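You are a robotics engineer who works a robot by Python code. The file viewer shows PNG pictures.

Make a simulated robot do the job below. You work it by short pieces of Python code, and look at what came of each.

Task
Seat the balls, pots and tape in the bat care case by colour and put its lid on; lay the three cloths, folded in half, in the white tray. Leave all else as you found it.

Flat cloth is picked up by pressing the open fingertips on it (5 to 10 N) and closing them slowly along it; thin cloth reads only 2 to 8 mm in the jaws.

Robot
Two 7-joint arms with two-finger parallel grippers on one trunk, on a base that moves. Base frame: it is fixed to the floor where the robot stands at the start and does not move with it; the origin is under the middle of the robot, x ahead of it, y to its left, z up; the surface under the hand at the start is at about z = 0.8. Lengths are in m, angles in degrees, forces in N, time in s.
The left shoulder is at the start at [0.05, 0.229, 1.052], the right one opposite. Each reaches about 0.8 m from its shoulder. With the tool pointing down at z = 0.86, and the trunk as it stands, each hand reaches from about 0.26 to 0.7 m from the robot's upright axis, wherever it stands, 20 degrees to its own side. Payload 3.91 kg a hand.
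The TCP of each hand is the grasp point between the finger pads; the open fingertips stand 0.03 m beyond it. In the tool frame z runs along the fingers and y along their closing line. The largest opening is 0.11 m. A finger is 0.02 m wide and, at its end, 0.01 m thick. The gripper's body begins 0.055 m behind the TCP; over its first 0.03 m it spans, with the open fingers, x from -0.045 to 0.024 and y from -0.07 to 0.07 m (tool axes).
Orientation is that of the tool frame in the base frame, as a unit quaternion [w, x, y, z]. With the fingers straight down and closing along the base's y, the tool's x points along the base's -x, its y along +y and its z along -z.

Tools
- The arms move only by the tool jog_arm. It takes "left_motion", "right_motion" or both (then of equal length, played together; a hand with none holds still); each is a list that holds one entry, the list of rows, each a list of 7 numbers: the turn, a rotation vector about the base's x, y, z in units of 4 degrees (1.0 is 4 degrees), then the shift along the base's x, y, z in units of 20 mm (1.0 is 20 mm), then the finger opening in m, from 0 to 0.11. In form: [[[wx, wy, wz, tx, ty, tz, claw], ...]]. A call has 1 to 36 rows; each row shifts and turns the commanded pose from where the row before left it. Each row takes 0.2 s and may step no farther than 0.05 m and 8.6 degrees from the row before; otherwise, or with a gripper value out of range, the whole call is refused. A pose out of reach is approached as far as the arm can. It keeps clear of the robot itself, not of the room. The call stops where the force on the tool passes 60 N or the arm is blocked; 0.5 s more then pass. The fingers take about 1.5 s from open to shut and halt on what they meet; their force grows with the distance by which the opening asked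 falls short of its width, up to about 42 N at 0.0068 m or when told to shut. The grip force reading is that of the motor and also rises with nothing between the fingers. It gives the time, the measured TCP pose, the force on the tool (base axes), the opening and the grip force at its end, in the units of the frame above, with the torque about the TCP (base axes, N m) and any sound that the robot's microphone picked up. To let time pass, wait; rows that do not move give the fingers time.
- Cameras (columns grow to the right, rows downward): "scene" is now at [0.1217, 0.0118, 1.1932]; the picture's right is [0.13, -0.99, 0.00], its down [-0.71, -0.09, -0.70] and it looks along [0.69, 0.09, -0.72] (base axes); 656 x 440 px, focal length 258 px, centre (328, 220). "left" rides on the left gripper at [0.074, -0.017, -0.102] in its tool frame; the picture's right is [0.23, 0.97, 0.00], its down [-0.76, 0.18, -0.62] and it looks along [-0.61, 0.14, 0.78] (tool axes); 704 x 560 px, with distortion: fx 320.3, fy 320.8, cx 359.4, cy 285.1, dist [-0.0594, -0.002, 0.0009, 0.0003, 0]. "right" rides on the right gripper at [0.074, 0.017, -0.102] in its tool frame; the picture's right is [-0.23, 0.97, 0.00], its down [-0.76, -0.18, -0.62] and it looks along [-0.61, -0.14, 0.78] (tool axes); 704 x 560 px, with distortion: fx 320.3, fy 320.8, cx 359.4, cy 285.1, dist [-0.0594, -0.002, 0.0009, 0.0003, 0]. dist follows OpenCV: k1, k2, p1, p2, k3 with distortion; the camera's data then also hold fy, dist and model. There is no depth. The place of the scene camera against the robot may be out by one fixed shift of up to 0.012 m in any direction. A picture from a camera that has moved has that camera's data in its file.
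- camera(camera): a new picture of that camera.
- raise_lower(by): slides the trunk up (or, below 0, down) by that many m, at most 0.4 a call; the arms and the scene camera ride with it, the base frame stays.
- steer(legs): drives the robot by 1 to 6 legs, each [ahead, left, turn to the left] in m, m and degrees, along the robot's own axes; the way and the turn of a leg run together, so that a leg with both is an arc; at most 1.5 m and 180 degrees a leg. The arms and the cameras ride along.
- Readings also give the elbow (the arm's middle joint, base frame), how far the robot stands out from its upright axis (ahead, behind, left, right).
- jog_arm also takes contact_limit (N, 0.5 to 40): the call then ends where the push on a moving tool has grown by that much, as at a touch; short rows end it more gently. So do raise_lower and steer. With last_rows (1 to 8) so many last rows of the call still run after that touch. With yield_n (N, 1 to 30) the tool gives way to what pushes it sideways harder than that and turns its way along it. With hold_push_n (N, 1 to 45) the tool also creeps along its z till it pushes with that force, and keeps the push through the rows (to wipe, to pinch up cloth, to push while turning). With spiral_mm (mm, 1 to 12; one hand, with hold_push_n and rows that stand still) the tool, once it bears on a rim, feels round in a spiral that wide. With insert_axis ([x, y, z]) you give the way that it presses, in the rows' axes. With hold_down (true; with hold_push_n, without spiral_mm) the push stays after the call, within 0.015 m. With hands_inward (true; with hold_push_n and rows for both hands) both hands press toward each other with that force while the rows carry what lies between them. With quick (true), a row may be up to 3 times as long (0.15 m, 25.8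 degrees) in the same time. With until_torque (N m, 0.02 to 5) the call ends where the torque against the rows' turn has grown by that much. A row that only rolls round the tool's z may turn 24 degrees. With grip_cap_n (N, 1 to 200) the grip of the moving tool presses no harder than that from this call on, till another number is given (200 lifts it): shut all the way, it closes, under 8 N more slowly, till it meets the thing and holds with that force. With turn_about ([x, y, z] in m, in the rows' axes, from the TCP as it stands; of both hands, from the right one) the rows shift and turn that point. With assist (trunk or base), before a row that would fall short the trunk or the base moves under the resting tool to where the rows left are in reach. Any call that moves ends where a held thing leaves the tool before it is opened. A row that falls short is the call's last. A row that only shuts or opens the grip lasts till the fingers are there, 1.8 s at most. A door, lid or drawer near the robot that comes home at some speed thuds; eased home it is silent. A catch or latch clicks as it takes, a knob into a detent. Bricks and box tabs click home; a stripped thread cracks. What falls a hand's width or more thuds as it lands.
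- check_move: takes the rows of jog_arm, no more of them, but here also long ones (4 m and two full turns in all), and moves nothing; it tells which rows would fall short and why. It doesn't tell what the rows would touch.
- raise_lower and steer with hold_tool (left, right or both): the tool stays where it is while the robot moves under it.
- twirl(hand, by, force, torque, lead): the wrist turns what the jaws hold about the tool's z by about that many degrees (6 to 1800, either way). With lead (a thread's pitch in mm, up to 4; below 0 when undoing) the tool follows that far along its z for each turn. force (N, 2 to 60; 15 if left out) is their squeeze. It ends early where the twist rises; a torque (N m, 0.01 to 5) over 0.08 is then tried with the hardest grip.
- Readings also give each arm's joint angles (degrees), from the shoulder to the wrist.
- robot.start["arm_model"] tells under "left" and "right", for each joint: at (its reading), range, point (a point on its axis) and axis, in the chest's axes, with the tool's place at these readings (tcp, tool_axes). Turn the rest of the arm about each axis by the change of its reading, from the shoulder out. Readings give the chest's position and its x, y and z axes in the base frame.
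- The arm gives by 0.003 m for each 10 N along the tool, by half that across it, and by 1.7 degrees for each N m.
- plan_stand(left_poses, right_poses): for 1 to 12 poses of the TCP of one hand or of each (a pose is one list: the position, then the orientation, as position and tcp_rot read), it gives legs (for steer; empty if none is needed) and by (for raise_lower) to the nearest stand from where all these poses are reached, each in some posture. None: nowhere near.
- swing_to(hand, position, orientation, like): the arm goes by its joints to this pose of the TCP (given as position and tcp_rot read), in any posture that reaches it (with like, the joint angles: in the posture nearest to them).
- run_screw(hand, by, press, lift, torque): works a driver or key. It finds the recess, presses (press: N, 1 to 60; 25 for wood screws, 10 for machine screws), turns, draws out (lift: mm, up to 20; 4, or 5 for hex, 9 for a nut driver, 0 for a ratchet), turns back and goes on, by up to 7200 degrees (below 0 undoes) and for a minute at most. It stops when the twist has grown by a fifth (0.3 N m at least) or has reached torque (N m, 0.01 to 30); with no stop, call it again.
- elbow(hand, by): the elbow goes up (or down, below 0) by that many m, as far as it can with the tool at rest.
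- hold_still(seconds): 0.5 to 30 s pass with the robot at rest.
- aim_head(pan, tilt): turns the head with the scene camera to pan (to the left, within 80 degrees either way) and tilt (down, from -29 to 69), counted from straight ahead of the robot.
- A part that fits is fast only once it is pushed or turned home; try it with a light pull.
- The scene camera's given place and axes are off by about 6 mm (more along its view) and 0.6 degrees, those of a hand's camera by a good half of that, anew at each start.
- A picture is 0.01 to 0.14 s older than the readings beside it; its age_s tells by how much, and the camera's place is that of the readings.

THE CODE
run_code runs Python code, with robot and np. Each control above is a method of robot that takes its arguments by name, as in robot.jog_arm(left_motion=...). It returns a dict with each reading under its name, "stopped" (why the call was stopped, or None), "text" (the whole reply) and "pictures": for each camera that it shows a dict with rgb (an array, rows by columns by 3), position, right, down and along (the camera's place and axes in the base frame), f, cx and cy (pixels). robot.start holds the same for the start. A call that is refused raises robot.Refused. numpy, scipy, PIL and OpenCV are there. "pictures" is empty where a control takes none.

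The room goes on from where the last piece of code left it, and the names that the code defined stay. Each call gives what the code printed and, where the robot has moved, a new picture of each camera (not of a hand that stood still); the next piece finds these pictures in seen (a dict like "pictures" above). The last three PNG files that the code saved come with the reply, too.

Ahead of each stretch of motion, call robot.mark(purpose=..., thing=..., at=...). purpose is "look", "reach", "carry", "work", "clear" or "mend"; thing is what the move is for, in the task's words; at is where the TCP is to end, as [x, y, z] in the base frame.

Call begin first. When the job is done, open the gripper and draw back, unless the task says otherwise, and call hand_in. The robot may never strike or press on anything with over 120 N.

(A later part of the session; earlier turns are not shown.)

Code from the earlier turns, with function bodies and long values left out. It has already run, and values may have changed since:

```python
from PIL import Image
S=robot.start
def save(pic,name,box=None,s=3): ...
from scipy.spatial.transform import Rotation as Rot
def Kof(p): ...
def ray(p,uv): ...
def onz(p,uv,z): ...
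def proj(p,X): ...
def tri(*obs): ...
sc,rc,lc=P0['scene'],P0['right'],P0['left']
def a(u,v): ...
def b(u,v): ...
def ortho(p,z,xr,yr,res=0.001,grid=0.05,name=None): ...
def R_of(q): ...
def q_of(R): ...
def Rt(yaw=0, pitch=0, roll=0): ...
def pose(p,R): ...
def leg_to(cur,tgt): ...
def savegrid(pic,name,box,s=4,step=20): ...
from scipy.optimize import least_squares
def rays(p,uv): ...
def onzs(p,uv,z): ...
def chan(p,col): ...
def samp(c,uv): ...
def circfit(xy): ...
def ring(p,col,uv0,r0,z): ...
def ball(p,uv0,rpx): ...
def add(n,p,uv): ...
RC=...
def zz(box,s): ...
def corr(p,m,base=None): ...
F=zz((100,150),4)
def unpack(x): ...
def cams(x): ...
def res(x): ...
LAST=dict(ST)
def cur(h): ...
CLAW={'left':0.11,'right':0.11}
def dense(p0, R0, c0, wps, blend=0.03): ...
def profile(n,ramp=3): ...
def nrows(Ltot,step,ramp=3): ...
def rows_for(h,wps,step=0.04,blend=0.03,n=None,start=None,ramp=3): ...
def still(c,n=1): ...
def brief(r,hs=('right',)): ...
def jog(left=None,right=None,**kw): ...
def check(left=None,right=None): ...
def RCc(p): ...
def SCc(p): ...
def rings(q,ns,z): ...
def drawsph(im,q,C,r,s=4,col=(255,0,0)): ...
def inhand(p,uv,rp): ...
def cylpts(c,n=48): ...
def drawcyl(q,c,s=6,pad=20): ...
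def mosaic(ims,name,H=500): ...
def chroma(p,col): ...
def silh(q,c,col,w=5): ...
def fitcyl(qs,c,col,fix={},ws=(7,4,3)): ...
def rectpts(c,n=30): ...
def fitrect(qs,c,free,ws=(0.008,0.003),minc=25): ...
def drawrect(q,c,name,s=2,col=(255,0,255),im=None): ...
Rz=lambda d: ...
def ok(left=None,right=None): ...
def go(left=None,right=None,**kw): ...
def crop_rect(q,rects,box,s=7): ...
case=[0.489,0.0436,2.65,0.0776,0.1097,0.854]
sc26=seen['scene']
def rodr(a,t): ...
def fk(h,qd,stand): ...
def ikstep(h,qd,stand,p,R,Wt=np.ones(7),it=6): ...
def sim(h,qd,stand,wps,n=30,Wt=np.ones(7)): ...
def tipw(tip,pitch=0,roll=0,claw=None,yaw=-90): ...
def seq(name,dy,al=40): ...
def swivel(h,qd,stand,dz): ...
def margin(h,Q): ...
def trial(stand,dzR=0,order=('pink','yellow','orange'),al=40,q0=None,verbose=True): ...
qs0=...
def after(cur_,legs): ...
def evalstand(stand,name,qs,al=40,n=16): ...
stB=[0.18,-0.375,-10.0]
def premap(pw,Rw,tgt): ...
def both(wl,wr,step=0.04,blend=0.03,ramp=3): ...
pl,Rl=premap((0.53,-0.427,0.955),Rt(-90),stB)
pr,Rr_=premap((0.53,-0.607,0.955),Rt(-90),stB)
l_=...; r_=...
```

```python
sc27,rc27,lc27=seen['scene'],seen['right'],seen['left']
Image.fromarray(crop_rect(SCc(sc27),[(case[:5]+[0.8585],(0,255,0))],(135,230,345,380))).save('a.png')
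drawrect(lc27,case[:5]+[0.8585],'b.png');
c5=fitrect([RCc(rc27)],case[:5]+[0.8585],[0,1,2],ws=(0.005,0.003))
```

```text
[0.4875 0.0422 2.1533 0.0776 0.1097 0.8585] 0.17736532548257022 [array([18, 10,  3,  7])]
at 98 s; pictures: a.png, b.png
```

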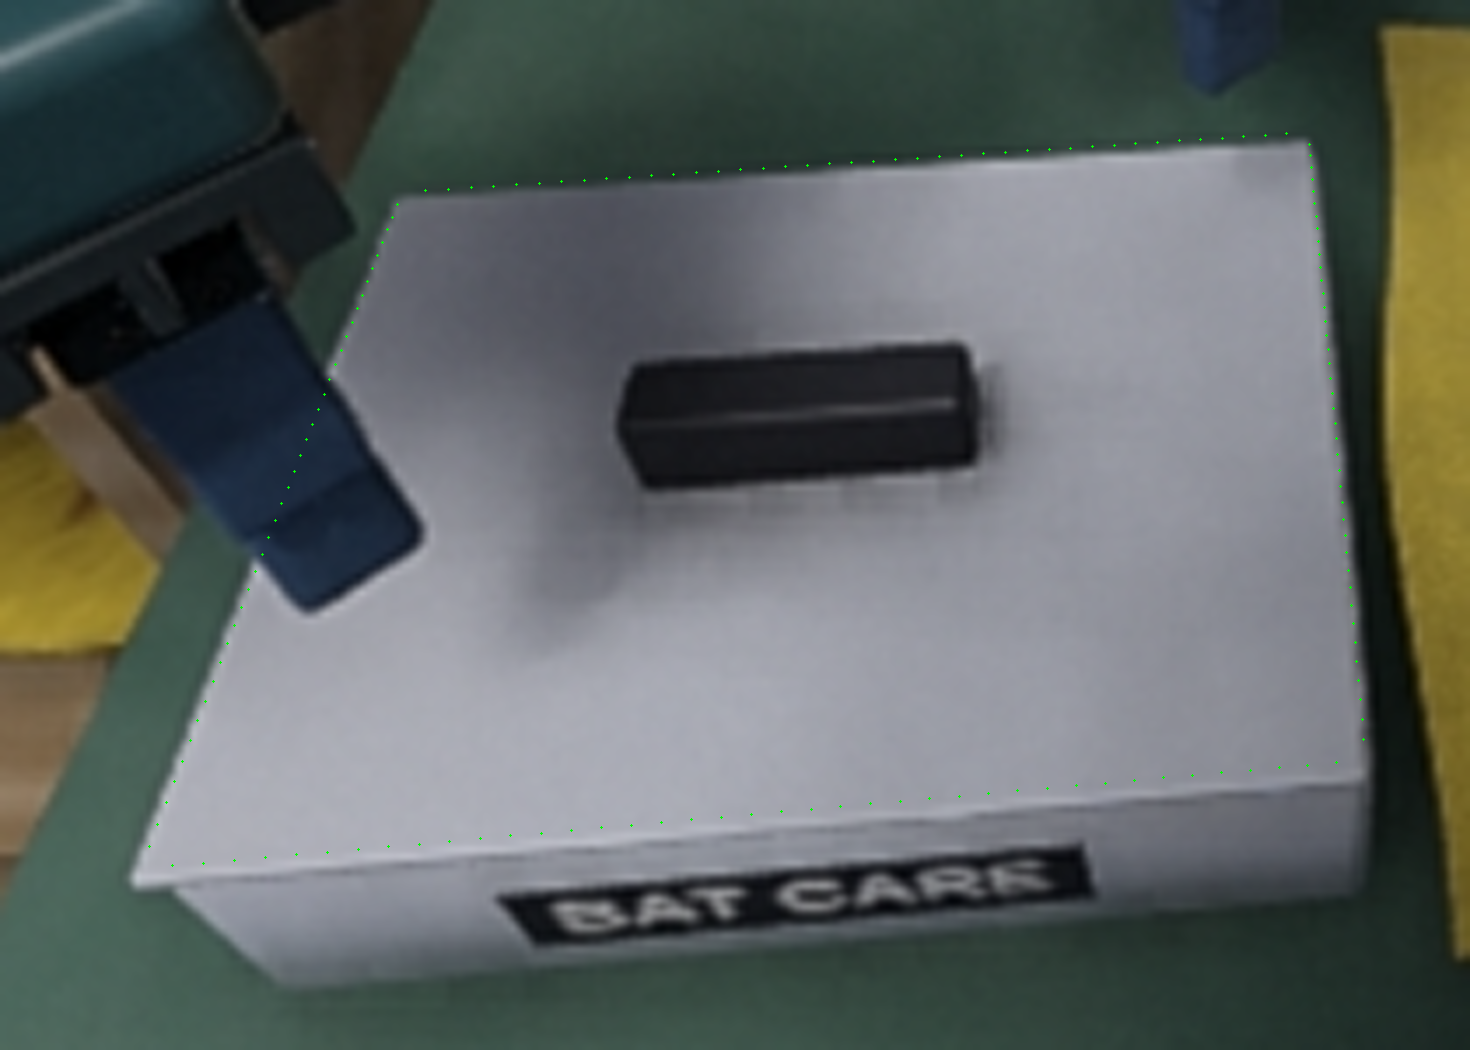

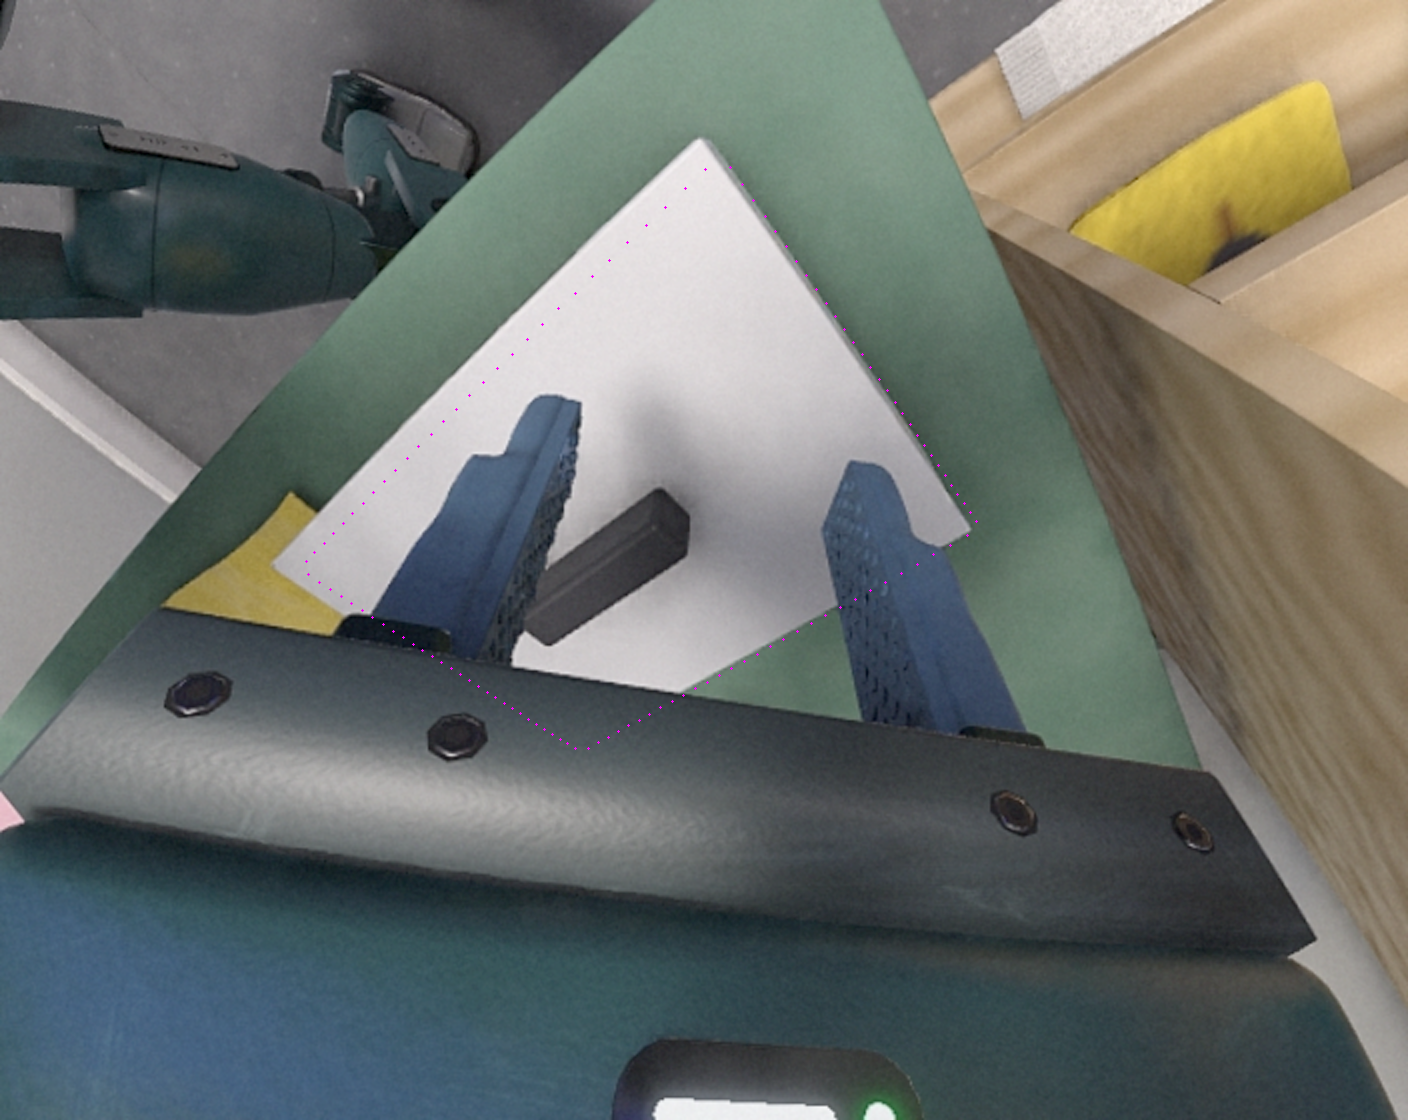

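```python
c6=fitrect([RCc(rc27)],c5,[0,1,2,5],ws=(0.003,0.002))
s27=SCc(sc27);K=zz((135,230),7);Hh=zz((0,0),2)
print('lid corners, scene on z=.8585',[onz(s27,K(*uv),0.8585)[:2] for uv in [(397,199),(1311,141),(1367,769),(131,878)]])
print('lid corners, before release  ',[onz(SCc(sc26),K(*uv),0.8585)[:2] for uv in [(397,187),(1311,129),(1371,754),(134,859)]])
print('tri FR',tri((s27,K(1311,141)),(RCc(rc27),(339.5,235.5))),'NR',tri((s27,K(1367,769)),(RCc(rc27),(99,143))))
# left camera calibration
Rl0=R_of(S['left_tcp_rot']);Tl0=np.array(S['left_position'])
tipsL=[([0.01,-0.055,0.03],F(511,153)),([-0.01,-0.055,0.03],F(511,322)),([0.01,0.055,0.03],F(1514,370)),([-0.01,0.055,0.03],F(1445,497))]
ol=[]
for n,uv in (('g',(156,182)),('y',(79,172)),('bR',(29,233))):
    C,r_,w,e,m=ring(lc,RC[n][0],uv,RC[n][1],0.819);ol.append((lc,{'g':[0.4534,0.1079,0.819],'y':[0.4561,0.0458,0.819],'bR':[0.5261,-0.0214,0.819]}[n],proj(lc,C)[0]))
ol+=[(lc,[0.4108,0.1456,0.854],Hh(362,303))]
lcn=lambda sx,sy:np.r_[c5[:2],0.8585]+Rz(c5[2]).apply([sx*0.0778,sy*0.1096,0])
ol+=[(lc27,lcn(-1,1),Hh(698,140)),(lc27,lcn(-1,-1),Hh(273,566)),(lc27,lcn(1,1),Hh(971,530))]
def fl(m):
    o=[]
    for t,uv in tipsL: o+=list((proj(corr(lc,m),Tl0+Rl0.apply(t))[0]-uv)/1.5)
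    for p,X_,uv in ol: o+=list((proj(corr(p,m[:6]),np.array(X_)+m[6:9])[0]-uv)/1.0)
    return np.r_[o,m[:3]/0.004,m[3:6]/0.003,m[6:9]/0.003]
sl=least_squares(fl,np.zeros(9),x_scale=0.003);ml=sl.x[:6];dL=sl.x[6:9];print(ml,dL,np.round(sl.fun,1))
def LCc(p): return corr(p,ml)
```

```text
[0.4875 0.0425 2.1804 0.0776 0.1097 0.859 ] 0.07195169803404788 [array([18, 10,  1,  8])]
lid corners, scene on z=.8585 [array([0.5592, 0.1572]), array([ 0.5685, -0.0631]), array([ 0.4148, -0.0698]), array([0.4048, 0.1505])]
lid corners, before release   [array([0.562 , 0.1578]), array([ 0.5715, -0.0631]), array([ 0.417 , -0.0706]), array([0.4076, 0.1508])]
tri FR (array([ 0.5699, -0.0631,  0.857 ]), [0.0, 0.0]) NR (array([ 0.4146, -0.0697,  0.8589]), [0.0001, 0.0001])
[ 0.0011 -0.0018 -0.0003  0.0022  0.0002  0.008 ] [-0.0004 -0.0026 -0.0013] [ 0.6  0.2  1.   0.2 -0.5 -0.8 -1.   1.   0.2 -0.4 -0.2  0.3  0.3  0.7 -1.1 -0.2  1.  -0.2 -0.1 -0.5 -0.4 -0.2  0.3 -0.4 -0.1  0.7  0.1  2.7 -0.1
 -0.9 -0.4]
at 98 s; pictures: none, as the robot has not moved
```

```python
lg=leg_to(LAST['robot x, y, heading'],stB);print(lg)
robot.mark(purpose="reach",thing="pink cloth",at=[0.53,-0.607,0.95])
r=robot.steer(legs=[lg]);LAST.update(r)
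r=robot.aim_head(pan=-5,tilt=45);LAST.update(r);brief(r,('left','right'));print(r['robot x, y, heading'],r['stands out'],r['chest position'])
```

```text
[-0.024711629148530104, -0.305396070193943, -39.8]
t 102.7 stopped: None
  left p [0.5303, -0.4276, 0.9545] rpy [  0.1  -0.1 -90.6] F [0.1, 0.1, 0.0] T [-0.03, 0.01, 0.0] w 0.0575 g 0.1 
    q [104.5, 19.5, -87.7, 109.4, 105.1, -92.0, 10.8] elb [0.5699, -0.1302, 1.1278]
  right p [0.5244, -0.6056, 0.9481] rpy [ -0.3  -0.3 -91. ] F [-0.1, 0.2, 0.0] T [-0.04, -0.01, 0.0] w 0.055 g 0.0 
    q [108.3, 45.9, -94.6, 117.0, -74.7, 92.3, -29.2] elb [0.358, -0.8539, 1.1229]
[0.1787, -0.3727, -11.1] [0.44, 0.3, 0.37, 0.5] [0.1774, -0.3727, 1.0524]
at 103 s; pictures: scene, right, left
```

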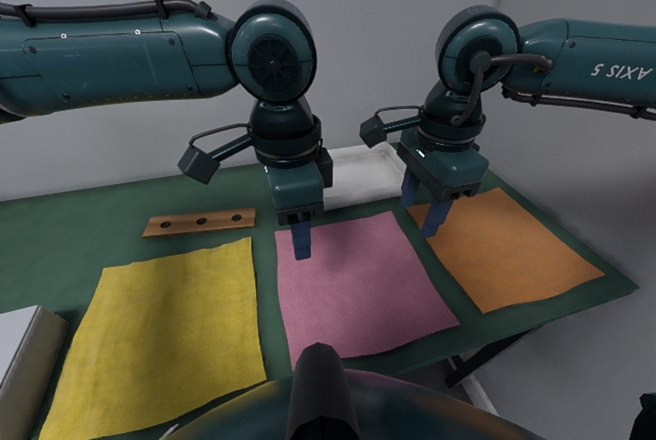

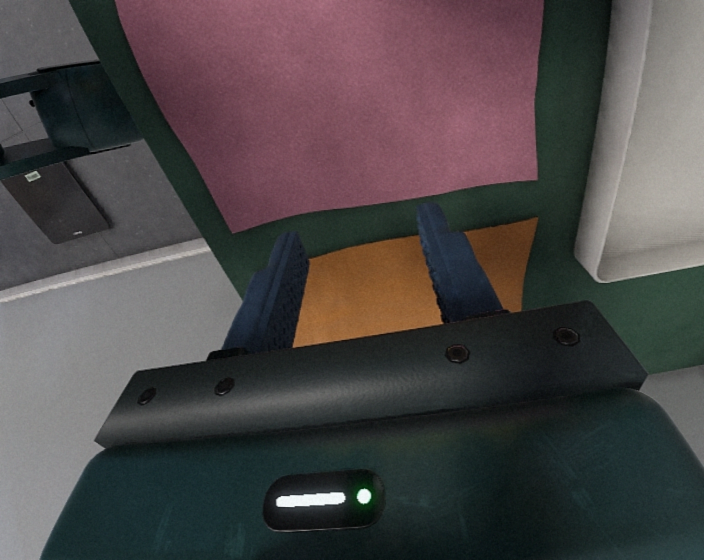

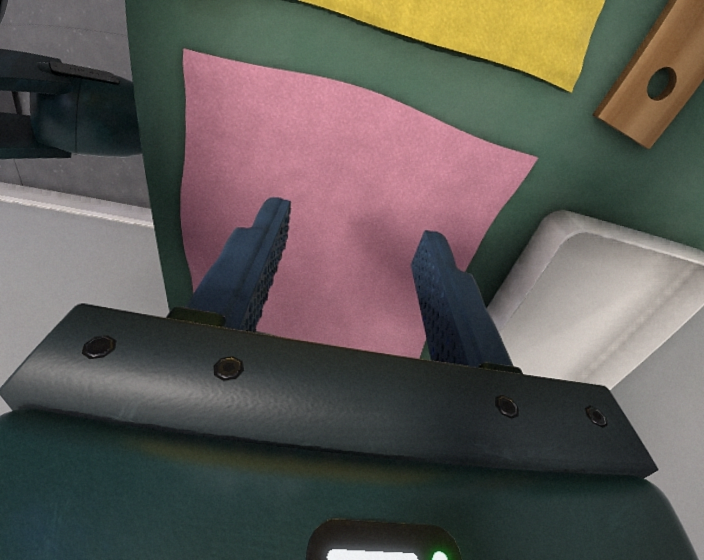

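```python
sc28,rc28,lc28=seen['scene'],seen['right'],seen['left']
ortho(RCc(rc28),0.799,(0.35,0.92),(-0.8,-0.3),0.0007,grid=0.025,name='a.png')
ortho(LCc(lc28),0.798,(0.35,0.92),(-0.8,-0.3),0.0007,grid=0.025,name='b.png')
ortho(SCc(sc28),0.798,(0.33,0.95),(-1.05,0.0),0.0008,name='c.png')
print('R corners',onz(RCc(rc28),(231.5,233),0.799),onz(RCc(rc28),(537.5,180),0.799))
print('L corners',onz(LCc(lc28),(183,48),0.798),onz(LCc(lc28),(538,158),0.798))
```

```text
R corners [ 0.395  -0.6431  0.799 ] [ 0.6598 -0.656   0.799 ]
L corners [ 0.4036 -0.3843  0.798 ] [ 0.6685 -0.3997  0.798 ]
at 103 s; pictures: a.png, b.png, c.png
```

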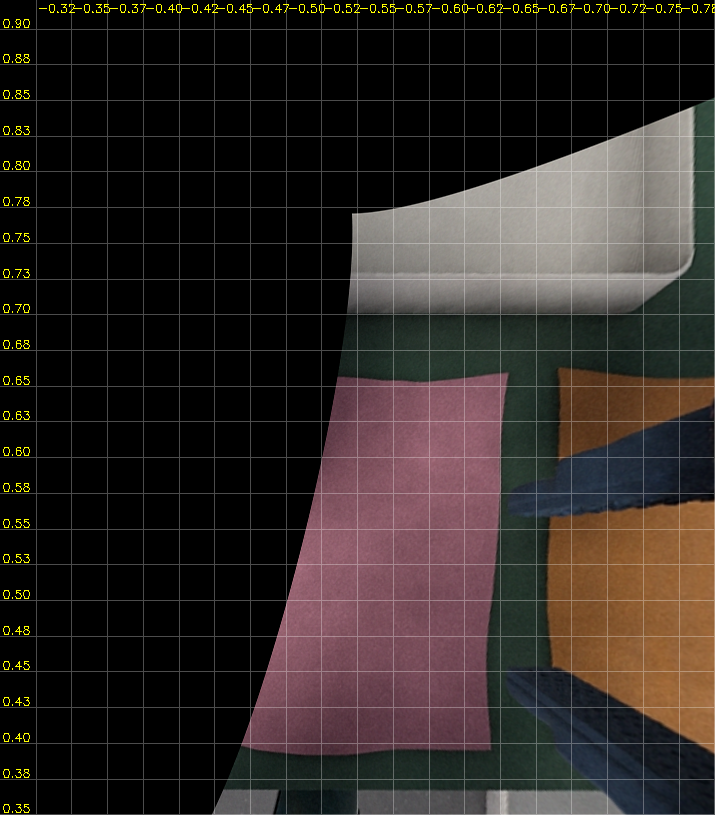

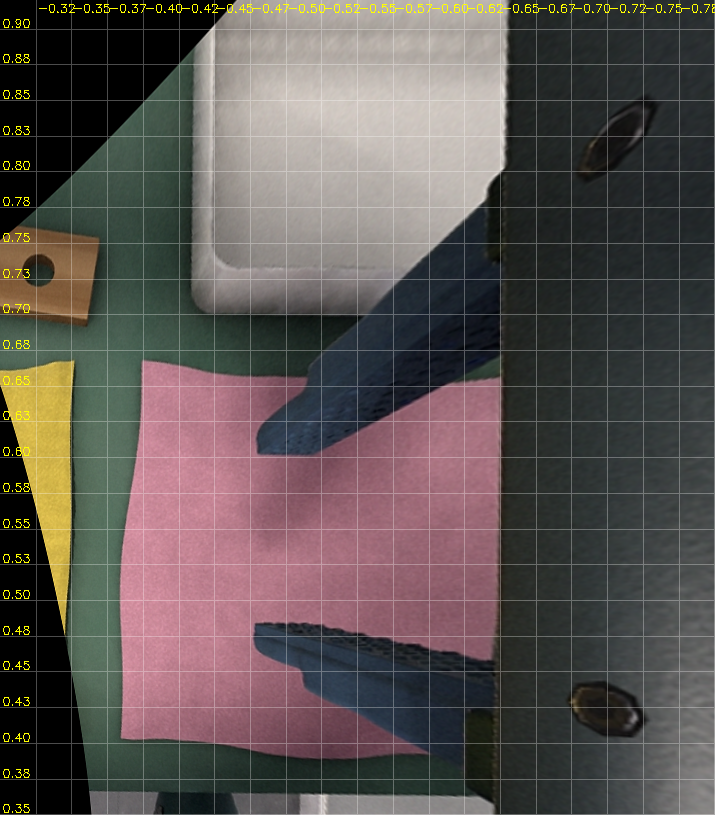

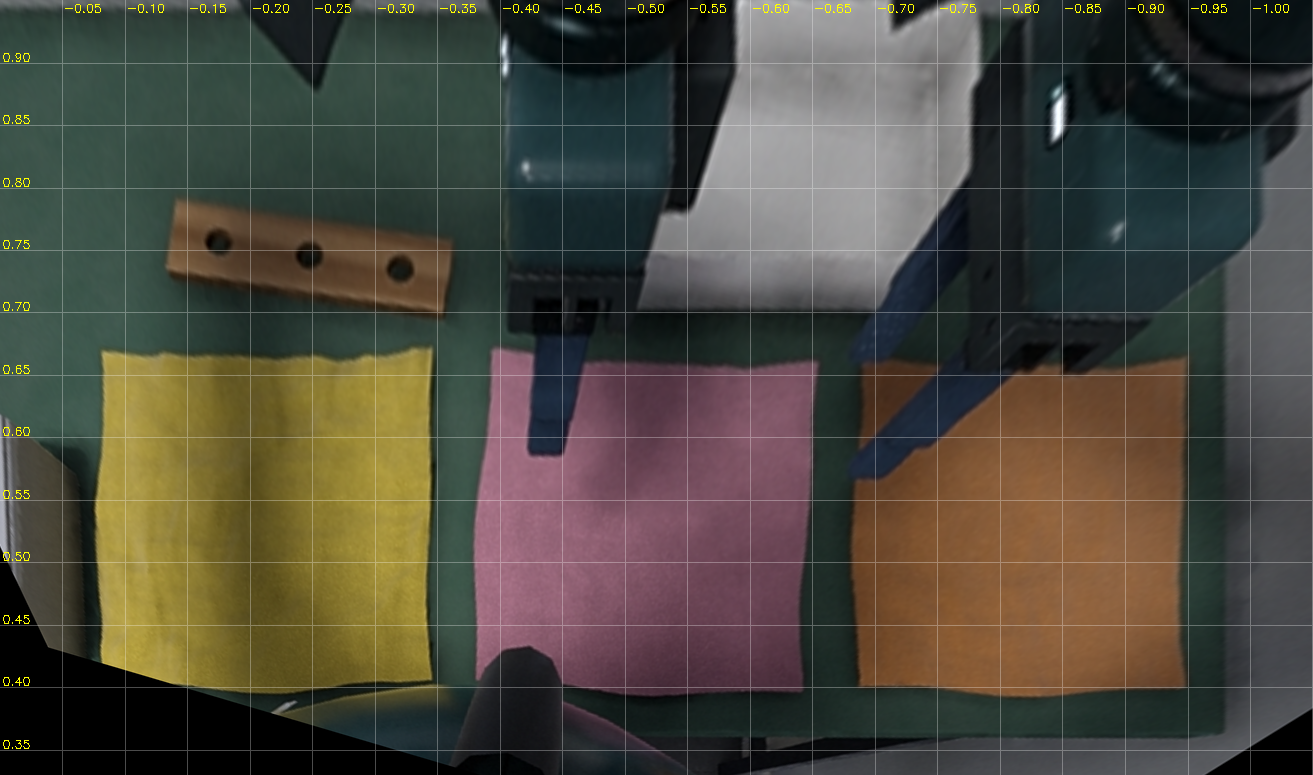

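```python
RP=Rt(-92.5)
PL,PR=np.array([0.533,-0.423]),np.array([0.525,-0.607])
robot.mark(purpose="reach",thing="pink cloth",at=[0.525,-0.607,0.829])
l_,r_=both([((*PL,0.87),RP,0.056),((*PL,0.836),)],[((*PR,0.87),RP,0.056),((*PR,0.836),)],step=0.03,blend=0.015)
r=go(l_,r_)
robot.mark(purpose="work",thing="pink cloth",at=[0.525,-0.607,0.829])
r=jog(still(0.056,5),still(0.056,5),hold_push_n=7)
```

```text
t 104.3 stopped: None
  left p [0.5325, -0.423, 0.836] rpy [  0.2  -0.2 -92.4] F [0.1, 0.1, 0.0] T [-0.03, 0.0, 0.0] w 0.0575 g 0.1 
    q [93.7, 20.0, -98.6, 112.3, 90.3, -81.7, 10.6] elb [0.579, -0.128, 1.0681]
  right p [0.5253, -0.6067, 0.8361] rpy [ -0.2  -0.  -92.4] F [0.1, 0.3, 0.2] T [-0.04, 0.01, 0.0] w 0.055 g 0.1 
    q [97.1, 46.1, -103.3, 119.1, -89.4, 80.6, -26.3] elb [0.366, -0.857, 1.0749]
  >> left joints allow a turn about the tool's z of: [180.0, -160.0]
  >> right joints allow a turn about the tool's z of: [190.0, -140.0]
t 105.7 stopped: None
  left p [0.5319, -0.423, 0.8291] rpy [  0.2  -0.3 -92.4] F [-0.8, 1.5, 10.1] T [0.04, 0.08, -0.02] w 0.0553 g 3.1 
    q [92.9, 19.9, -99.1, 112.1, 89.3, -81.3, 10.6] elb [0.5798, -0.1289, 1.0639]
  right p [0.5253, -0.6069, 0.8306] rpy [ -0.1  -0.1 -92.4] F [-0.1, -0.8, 7.6] T [-0.06, 0.08, 0.02] w 0.055 g 0.1 
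    q [96.3, 46.1, -103.6, 118.9, -90.3, 80.1, -26.3] elb [0.367, -0.8571, 1.072]
  >> left joints allow a turn about the tool's z of: [180.0, -160.0]
  >> right joints allow a turn about the tool's z of: [190.0, -140.0]
at 106 s; pictures: scene, right, left
```

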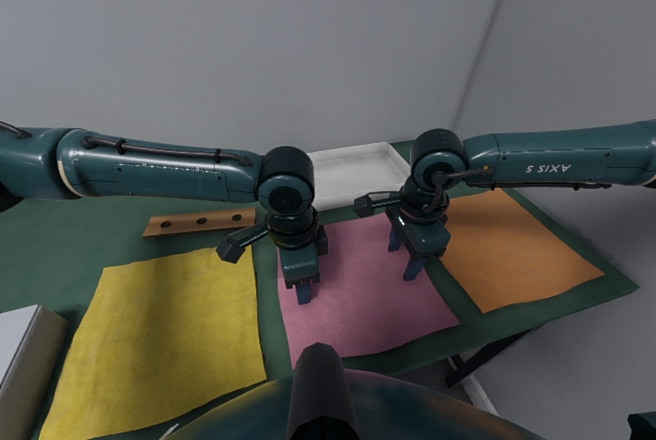

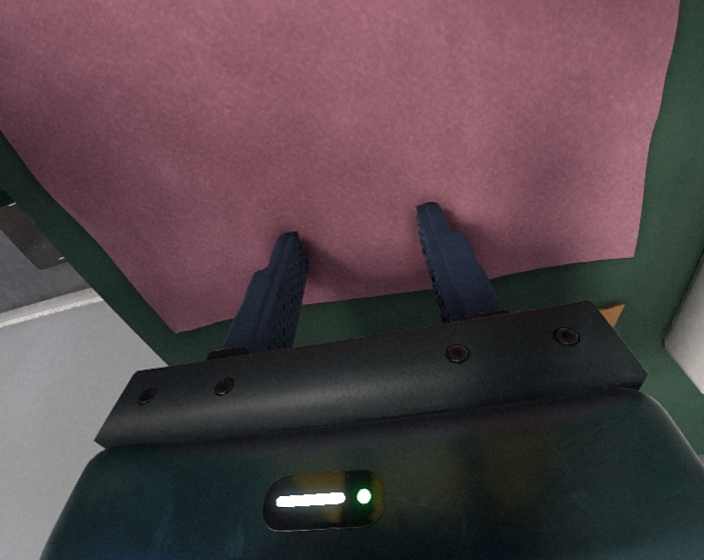

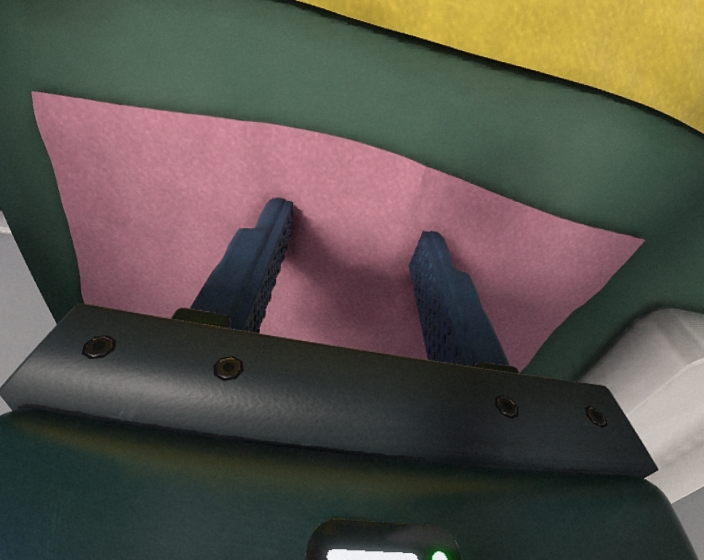

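```python
robot.mark(purpose="work",thing="pink cloth",at=[0.525,-0.607,0.83])
close=[[0.,0,0,0,0,0,float(c)] for c in (0.05,0.044,0.038,0.032,0.026,0.02,0.014,0.007,0.0,0.0,0.0)]
r=jog(close,close,hold_push_n=7)
```

```text
t 107.0 stopped: stopped in row 2 (left hand): the held thing left the tool; the commanded pose is now the measured one
  left p [0.532, -0.4231, 0.8295] rpy [  0.1  -0.2 -92.4] F [0.3, 0.0, 0.2] T [-0.02, 0.02, 0.01] w 0.0419 g 0.3 
    q [93.0, 20.0, -99.0, 112.3, 89.4, -81.3, 10.7] elb [0.5789, -0.1293, 1.064]
  right p [0.5244, -0.6065, 0.831] rpy [ -0.2  -0.1 -92.3] F [0.1, 0.2, 0.5] T [-0.06, 0.01, 0.0] w 0.0418 g 0.3 
    q [96.5, 46.1, -103.5, 119.2, -90.3, 80.3, -26.1] elb [0.367, -0.8568, 1.0729]
  >> left joints allow a turn about the tool's z of: [180.0, -160.0]
  >> right joints allow a turn about the tool's z of: [190.0, -140.0]
  >> stopped in row 2 (left hand): the held thing left the tool; the commanded pose is now the measured one
at 107 s; pictures: scene, right, left
```

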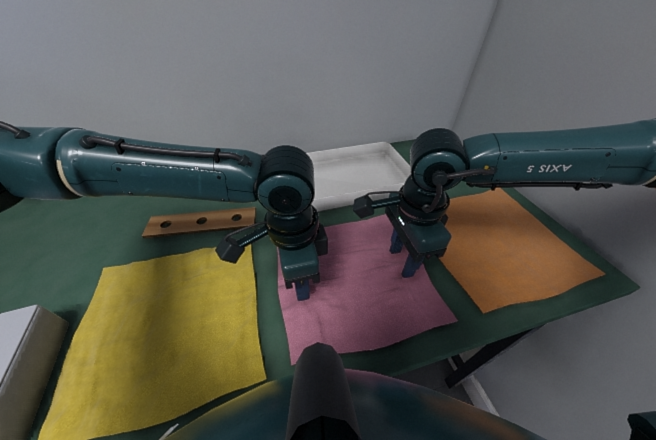

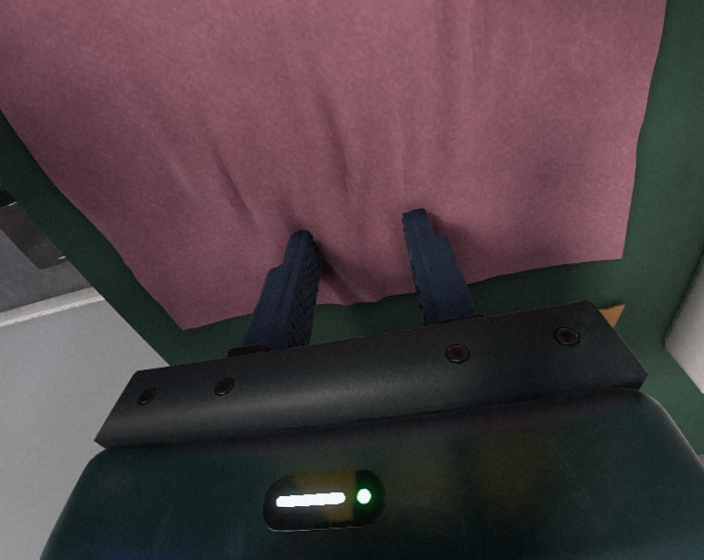

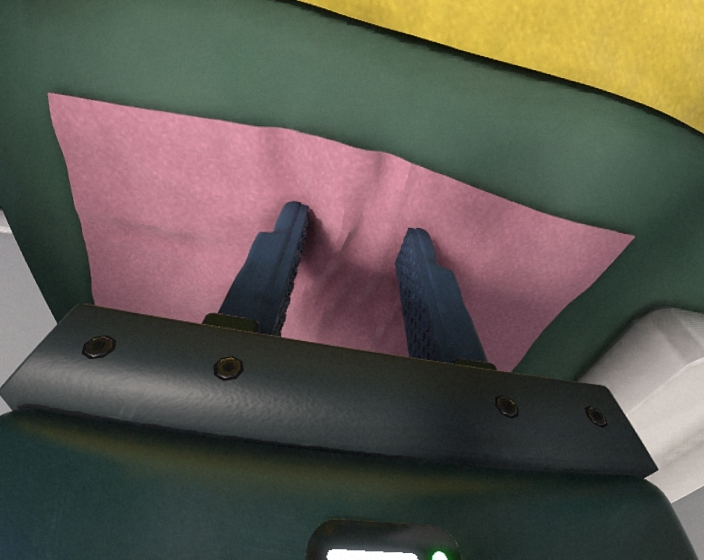

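```python
robot.mark(purpose="work",thing="pink cloth",at=[0.525,-0.607,0.83])
close=still(0.042,4)+[[0.,0,0,0,0,0,float(c)] for c in (0.035,0.028,0.021,0.014,0.007,0.0,0.0,0.0)]
r=jog(close,close,hold_push_n=7)
```

```text
t 111.0 stopped: None
  left p [0.5318, -0.4234, 0.8293] rpy [  0.3  -0.5 -92.6] F [-1.1, -0.6, 6.6] T [0.0, 0.08, 0.01] w 0.0025 g 40.7 
    q [92.8, 20.0, -98.9, 112.3, 89.1, -81.2, 10.6] elb [0.5789, -0.1289, 1.063]
  right p [0.5247, -0.6059, 0.8308] rpy [  0.    0.  -92.3] F [-1.0, 0.4, 6.8] T [-0.01, 0.02, 0.01] w 0.002 g 42.0 
    q [96.2, 46.0, -103.4, 119.1, -90.5, 80.1, -26.3] elb [0.367, -0.8561, 1.072]
  >> left joints allow a turn about the tool's z of: [180.0, -160.0]
  >> right joints allow a turn about the tool's z of: [190.0, -140.0]
at 111 s; pictures: scene, right, left
```

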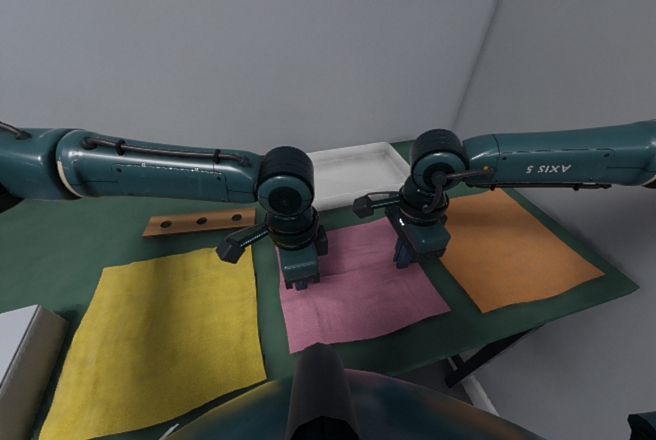

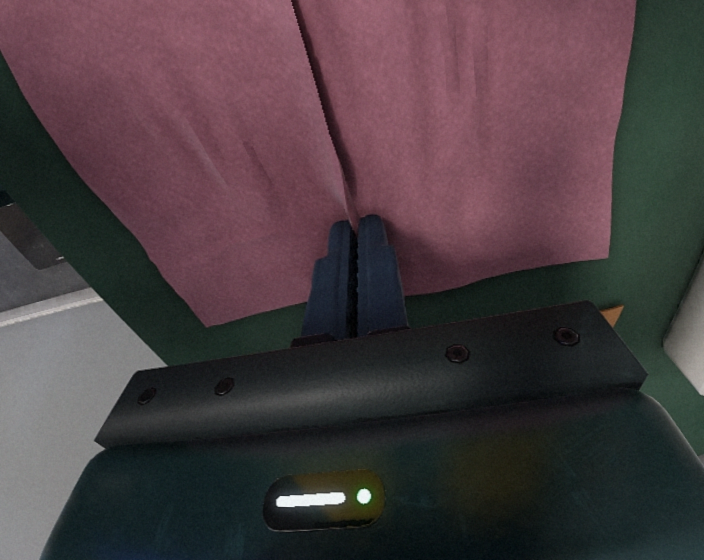

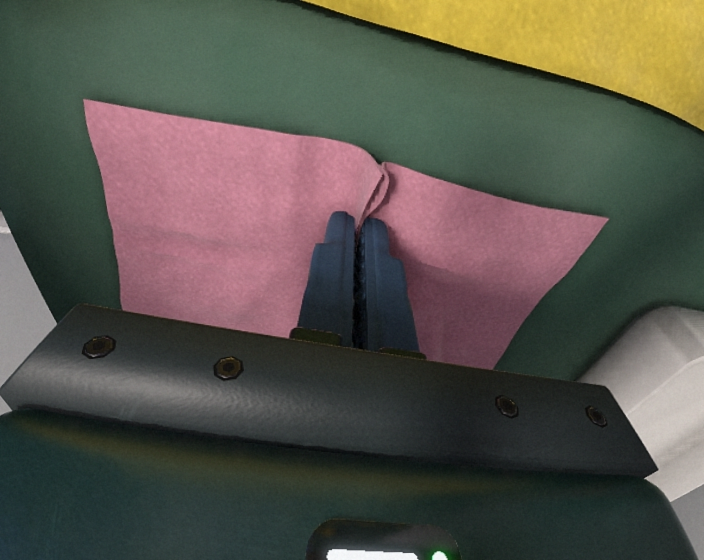

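```python
sc29,rc29,lc29=seen['scene'],seen['right'],seen['left']
print('R corners',onz(RCc(rc29),(206,327),0.799),onz(RCc(rc29),(609,259),0.799))
print('L corners',onz(LCc(lc29),(83,99),0.798),onz(LCc(lc29),(609,218),0.798))
pl,pr=cur('left')[0],cur('right')[0]
robot.mark(purpose="work",thing="pink cloth",at=[0.54,-0.606,0.985])
l_,r_=both([((pl[0],pl[1],0.94),),((pl[0]+0.01,pl[1],0.985),)],[((pr[0],pr[1],0.9415),),((pr[0]+0.014,pr[1],0.9865),)],step=0.022)
r=go(l_,r_)
```

```text
R corners [ 0.4173 -0.6439  0.799 ] [ 0.647  -0.6531  0.799 ]
L corners [ 0.4238 -0.3851  0.798 ] [ 0.642  -0.3943  0.798 ]
t 114.0 stopped: None
  left p [0.5427, -0.4233, 0.9817] rpy [  0.3  -0.2 -92.5] F [-0.1, -0.6, -0.3] T [-0.01, -0.03, -0.01] w 0.0025 g 40.7 
    q [106.5, 20.2, -85.4, 106.4, 107.5, -95.1, 6.1] elb [0.5669, -0.1251, 1.138]
  right p [0.539, -0.6064, 0.983] rpy [ -0.1   0.1 -92.3] F [0.1, 0.7, -0.2] T [-0.01, 0.01, 0.0] w 0.002 g 42.0 
    q [111.2, 44.0, -92.5, 111.5, -71.1, 95.7, -30.7] elb [0.3619, -0.8469, 1.1358]
  >> left joints allow a turn about the tool's z of: [180.0, -200.0]
  >> right joints allow a turn about the tool's z of: [210.0, -140.0]
at 114 s; pictures: scene, right, left
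```

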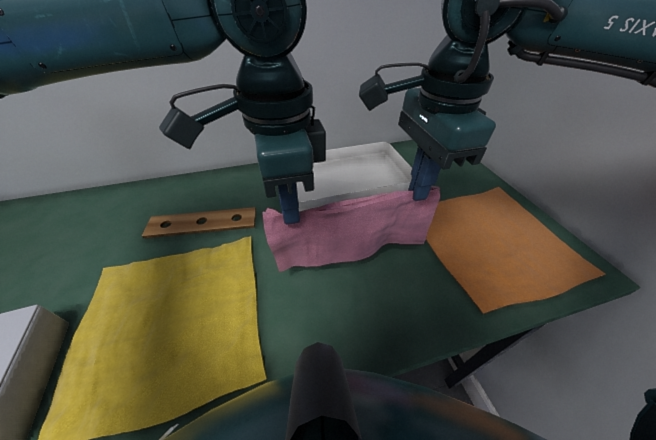

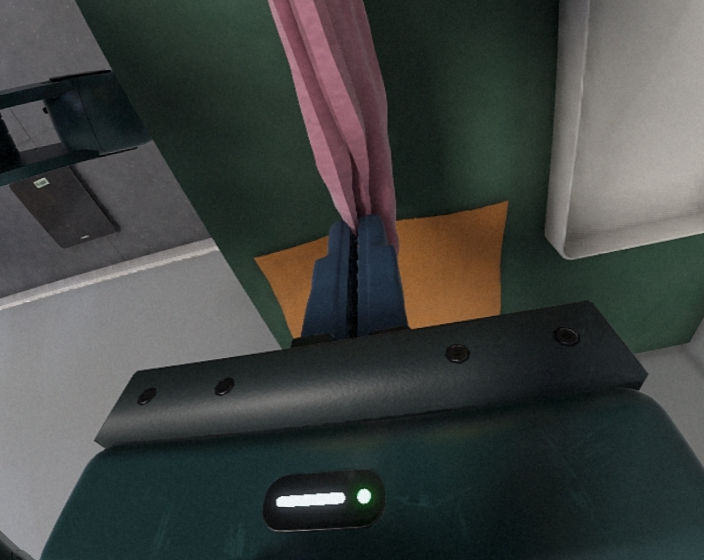

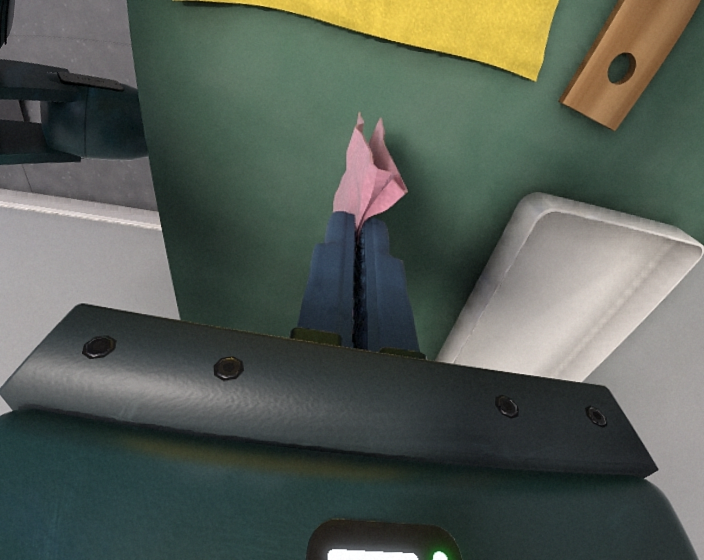

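```python
sc30,rc30,lc30=seen['scene'],seen['right'],seen['left']
savegrid(sc30,'a.png',(240,160,470,290),6,10)
savegrid(lc30,'b.png',(300,90,440,260),6,10)
def onx(p,uv,x):
    o,v=ray(p,uv);return o+v*(x-o[0])/v[0]
s=SCc(sc30)
for uv in [(279,271),(291,267),(330,264),(380,246),(425,243),(263,212),(272,208),(350,199),(438,187)]: print(uv,onx(s,uv,0.537))
```

```text
(279, 271) [ 0.537  -0.3896  0.8469]
(291, 267) [ 0.537  -0.4091  0.8498]
(330, 264) [ 0.537  -0.4739  0.8319]
(380, 246) [ 0.537  -0.5631  0.8489]
(425, 243) [ 0.537  -0.6575  0.8247]
(263, 212) [ 0.537  -0.3874  0.9761]
(272, 208) [ 0.537  -0.3989  0.9798]
(350, 199) [ 0.537  -0.5007  0.9696]
(438, 187) [ 0.537  -0.6381  0.9595]
at 114 s; pictures: a.png, b.png
```

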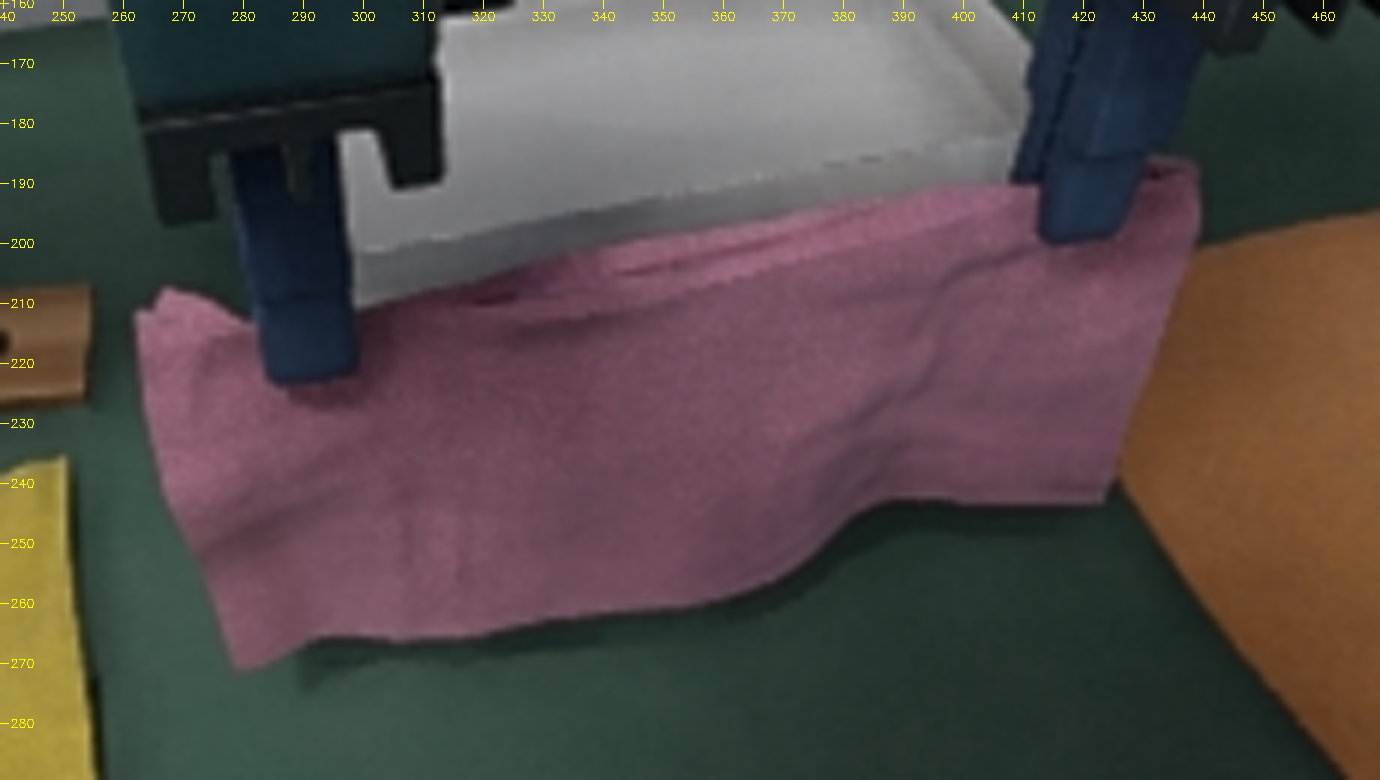

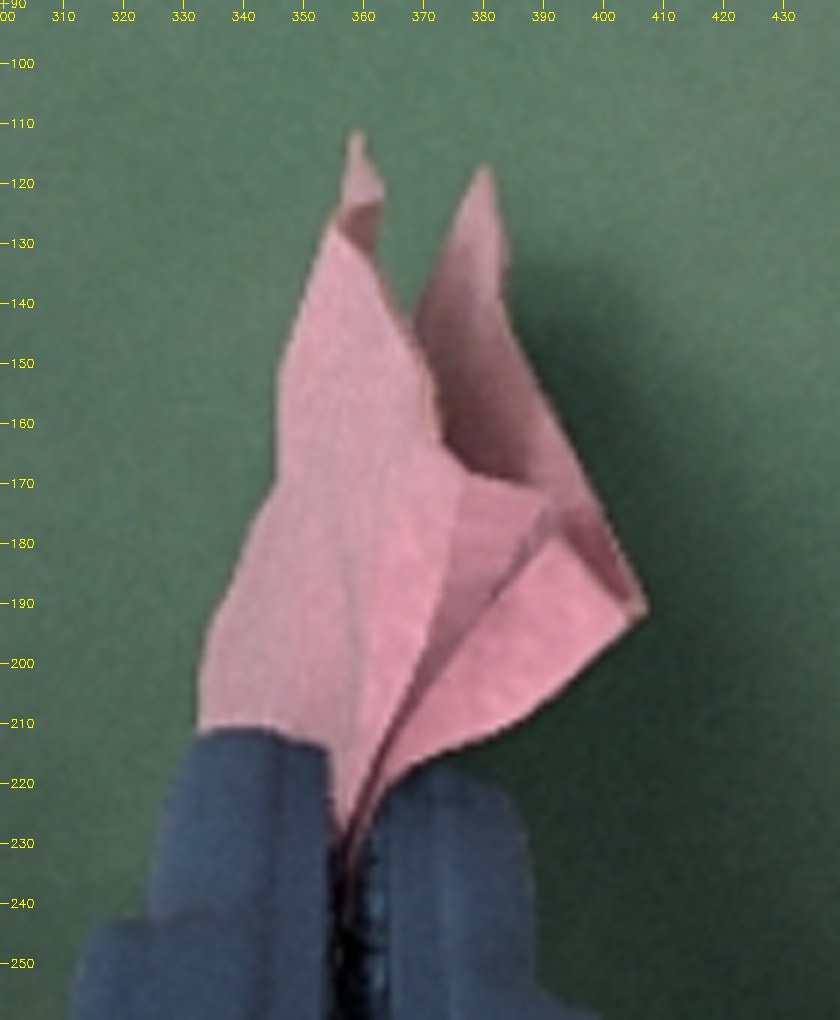

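```python
stBr=[0.1794,-0.3707,-10.9,0]
def pair(pts,half):
    # pts: (x, ymid, z of the fingertips, pitch, claw)
    return [tipw((p[0],p[1]+half,p[2]),p[3],claw=p[4] if len(p)>4 else None) for p in pts],[tipw((p[0],p[1]-half,p[2]),p[3],claw=p[4] if len(p)>4 else None) for p in pts]
def preview(wl,wr,stand):
    for h,w in (('left',wl),('right',wr)):
        Q,Er=sim(h,LAST[h+'_joint angles'],stand,w,30);El=np.array([fk(h,x,stand)[2][3] for x in Q])
        print(h,margin(h,Q),'err %.4f'%Er.max(),'elbow y %.3f..%.3f z %.3f..%.3f'%(El[:,1].min(),El[:,1].max(),El[:,2].min(),El[:,2].max()))
    return El[:,1].min()
def synced(wl,wr,step=0.025,blend=0.03,ramp=3,n=None):
    # both hands on one path parameter, so that their spacing stays
    (pl,Rl),(pr,Rr)=cur('left'),cur('right')
    mid=[((a_[0]+b_[0])/2,a_[1],a_[2]) for a_,b_ in zip(wl,wr)]
    at,Lt=dense((pl+pr)/2,Rl,CLAW['left'],mid,blend);n=n or nrows(Lt,step,ramp)
    P=[(pl+pr)/2]+[m[0] for m in mid];Rs=[Rl]+[m[1] for m in mid]
    s=np.r_[0,np.cumsum([max(np.linalg.norm(P[i+1]-P[i]),np.degrees((Rs[i+1]*Rs[i].inv()).magnitude())*0.0055,1e-4) for i in range(len(mid))])]
    D=np.array([(pl-pr)/2]+[(a_[0]-b_[0])/2 for a_,b_ in zip(wl,wr)]);dR=(Rr*Rl.inv()).as_rotvec()
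    out=([],[]);prev=[(pl,Rl),(pr,Rr)]
    for f in profile(n,ramp):
        p,R,c=at(f*Lt);d=np.array([np.interp(f*Lt,s,D[:,k]) for k in range(3)])
        for i,(pp,RR) in enumerate(((p+d,R),(p-d,Rot.from_rotvec(dR*(1-f))*R))):
            out[i].append([float(x) for x in np.r_[np.degrees((RR*prev[i][1].inv()).as_rotvec())/4,(pp-prev[i][0])/0.02,np.clip(c,0,0.11)]]);prev[i]=(pp,RR)
    return out
print('tray right rim',onz(RCc(rc30),(600,256),0.833),onz(RCc(rc30),(690,238),0.833),'left rim',onz(LCc(lc30),(600,222),0.833),'far',onz(LCc(lc30),(680,285),0.833))
YT=-0.589;HF=0.0917
wl,wr=pair([(0.62,-0.545,0.975,12),(0.80,YT,0.975,35),(0.856,YT,0.965,38),(0.858,YT,0.932,38)],HF)
wl2,wr2=pair([(0.848,YT,0.912,38),(0.825,YT,0.897,37),(0.787,YT,0.858,34),(0.756,YT,0.818,30)],HF)
ey=preview(wl+wl2,wr+wr2,stBr);assert ey>-0.9
l_,r_=synced(wl,wr,step=0.027,blend=0.025);print(len(l_))
robot.mark(purpose="carry",thing="pink cloth",at=[0.741,-0.681,0.844])
r=go(l_,r_)
```

```text
tray right rim [ 0.741  -0.7533  0.833 ] [ 0.8298 -0.7538  0.833 ] left rim [ 0.7605 -0.4369  0.833 ] far [ 0.8981 -0.4827  0.833 ]
left j6:19 err 0.0000 elbow y -0.243..-0.130 z 1.073..1.156
right j6:20 err 0.0000 elbow y -0.846..-0.779 z 1.055..1.137
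15
t 117.7 stopped: None
  left p [0.8396, -0.4969, 0.9557] rpy [ 37.7  -0.1 -90. ] F [-0.1, -0.7, -0.3] T [-0.01, 0.02, 0.0] w 0.0025 g 41.0 
    q [100.9, -1.2, -100.2, 50.7, 70.6, -72.2, -22.3] elb [0.564, -0.241, 1.106]
  right p [0.8401, -0.6806, 0.9558] rpy [ 37.7  -0.  -90.2] F [-0.7, 0.7, 0.5] T [0.01, 0.02, 0.04] w 0.002 g 42.0 
    q [97.2, 26.1, -93.0, 59.9, -100.7, 59.0, -62.9] elb [0.4399, -0.778, 1.086]
  >> left joints allow a turn about the tool's z of: [150.0, -200.0]
  >> right joints allow a turn about the tool's z of: [240.0, -110.0]
at 118 s; pictures: scene, right, left
```

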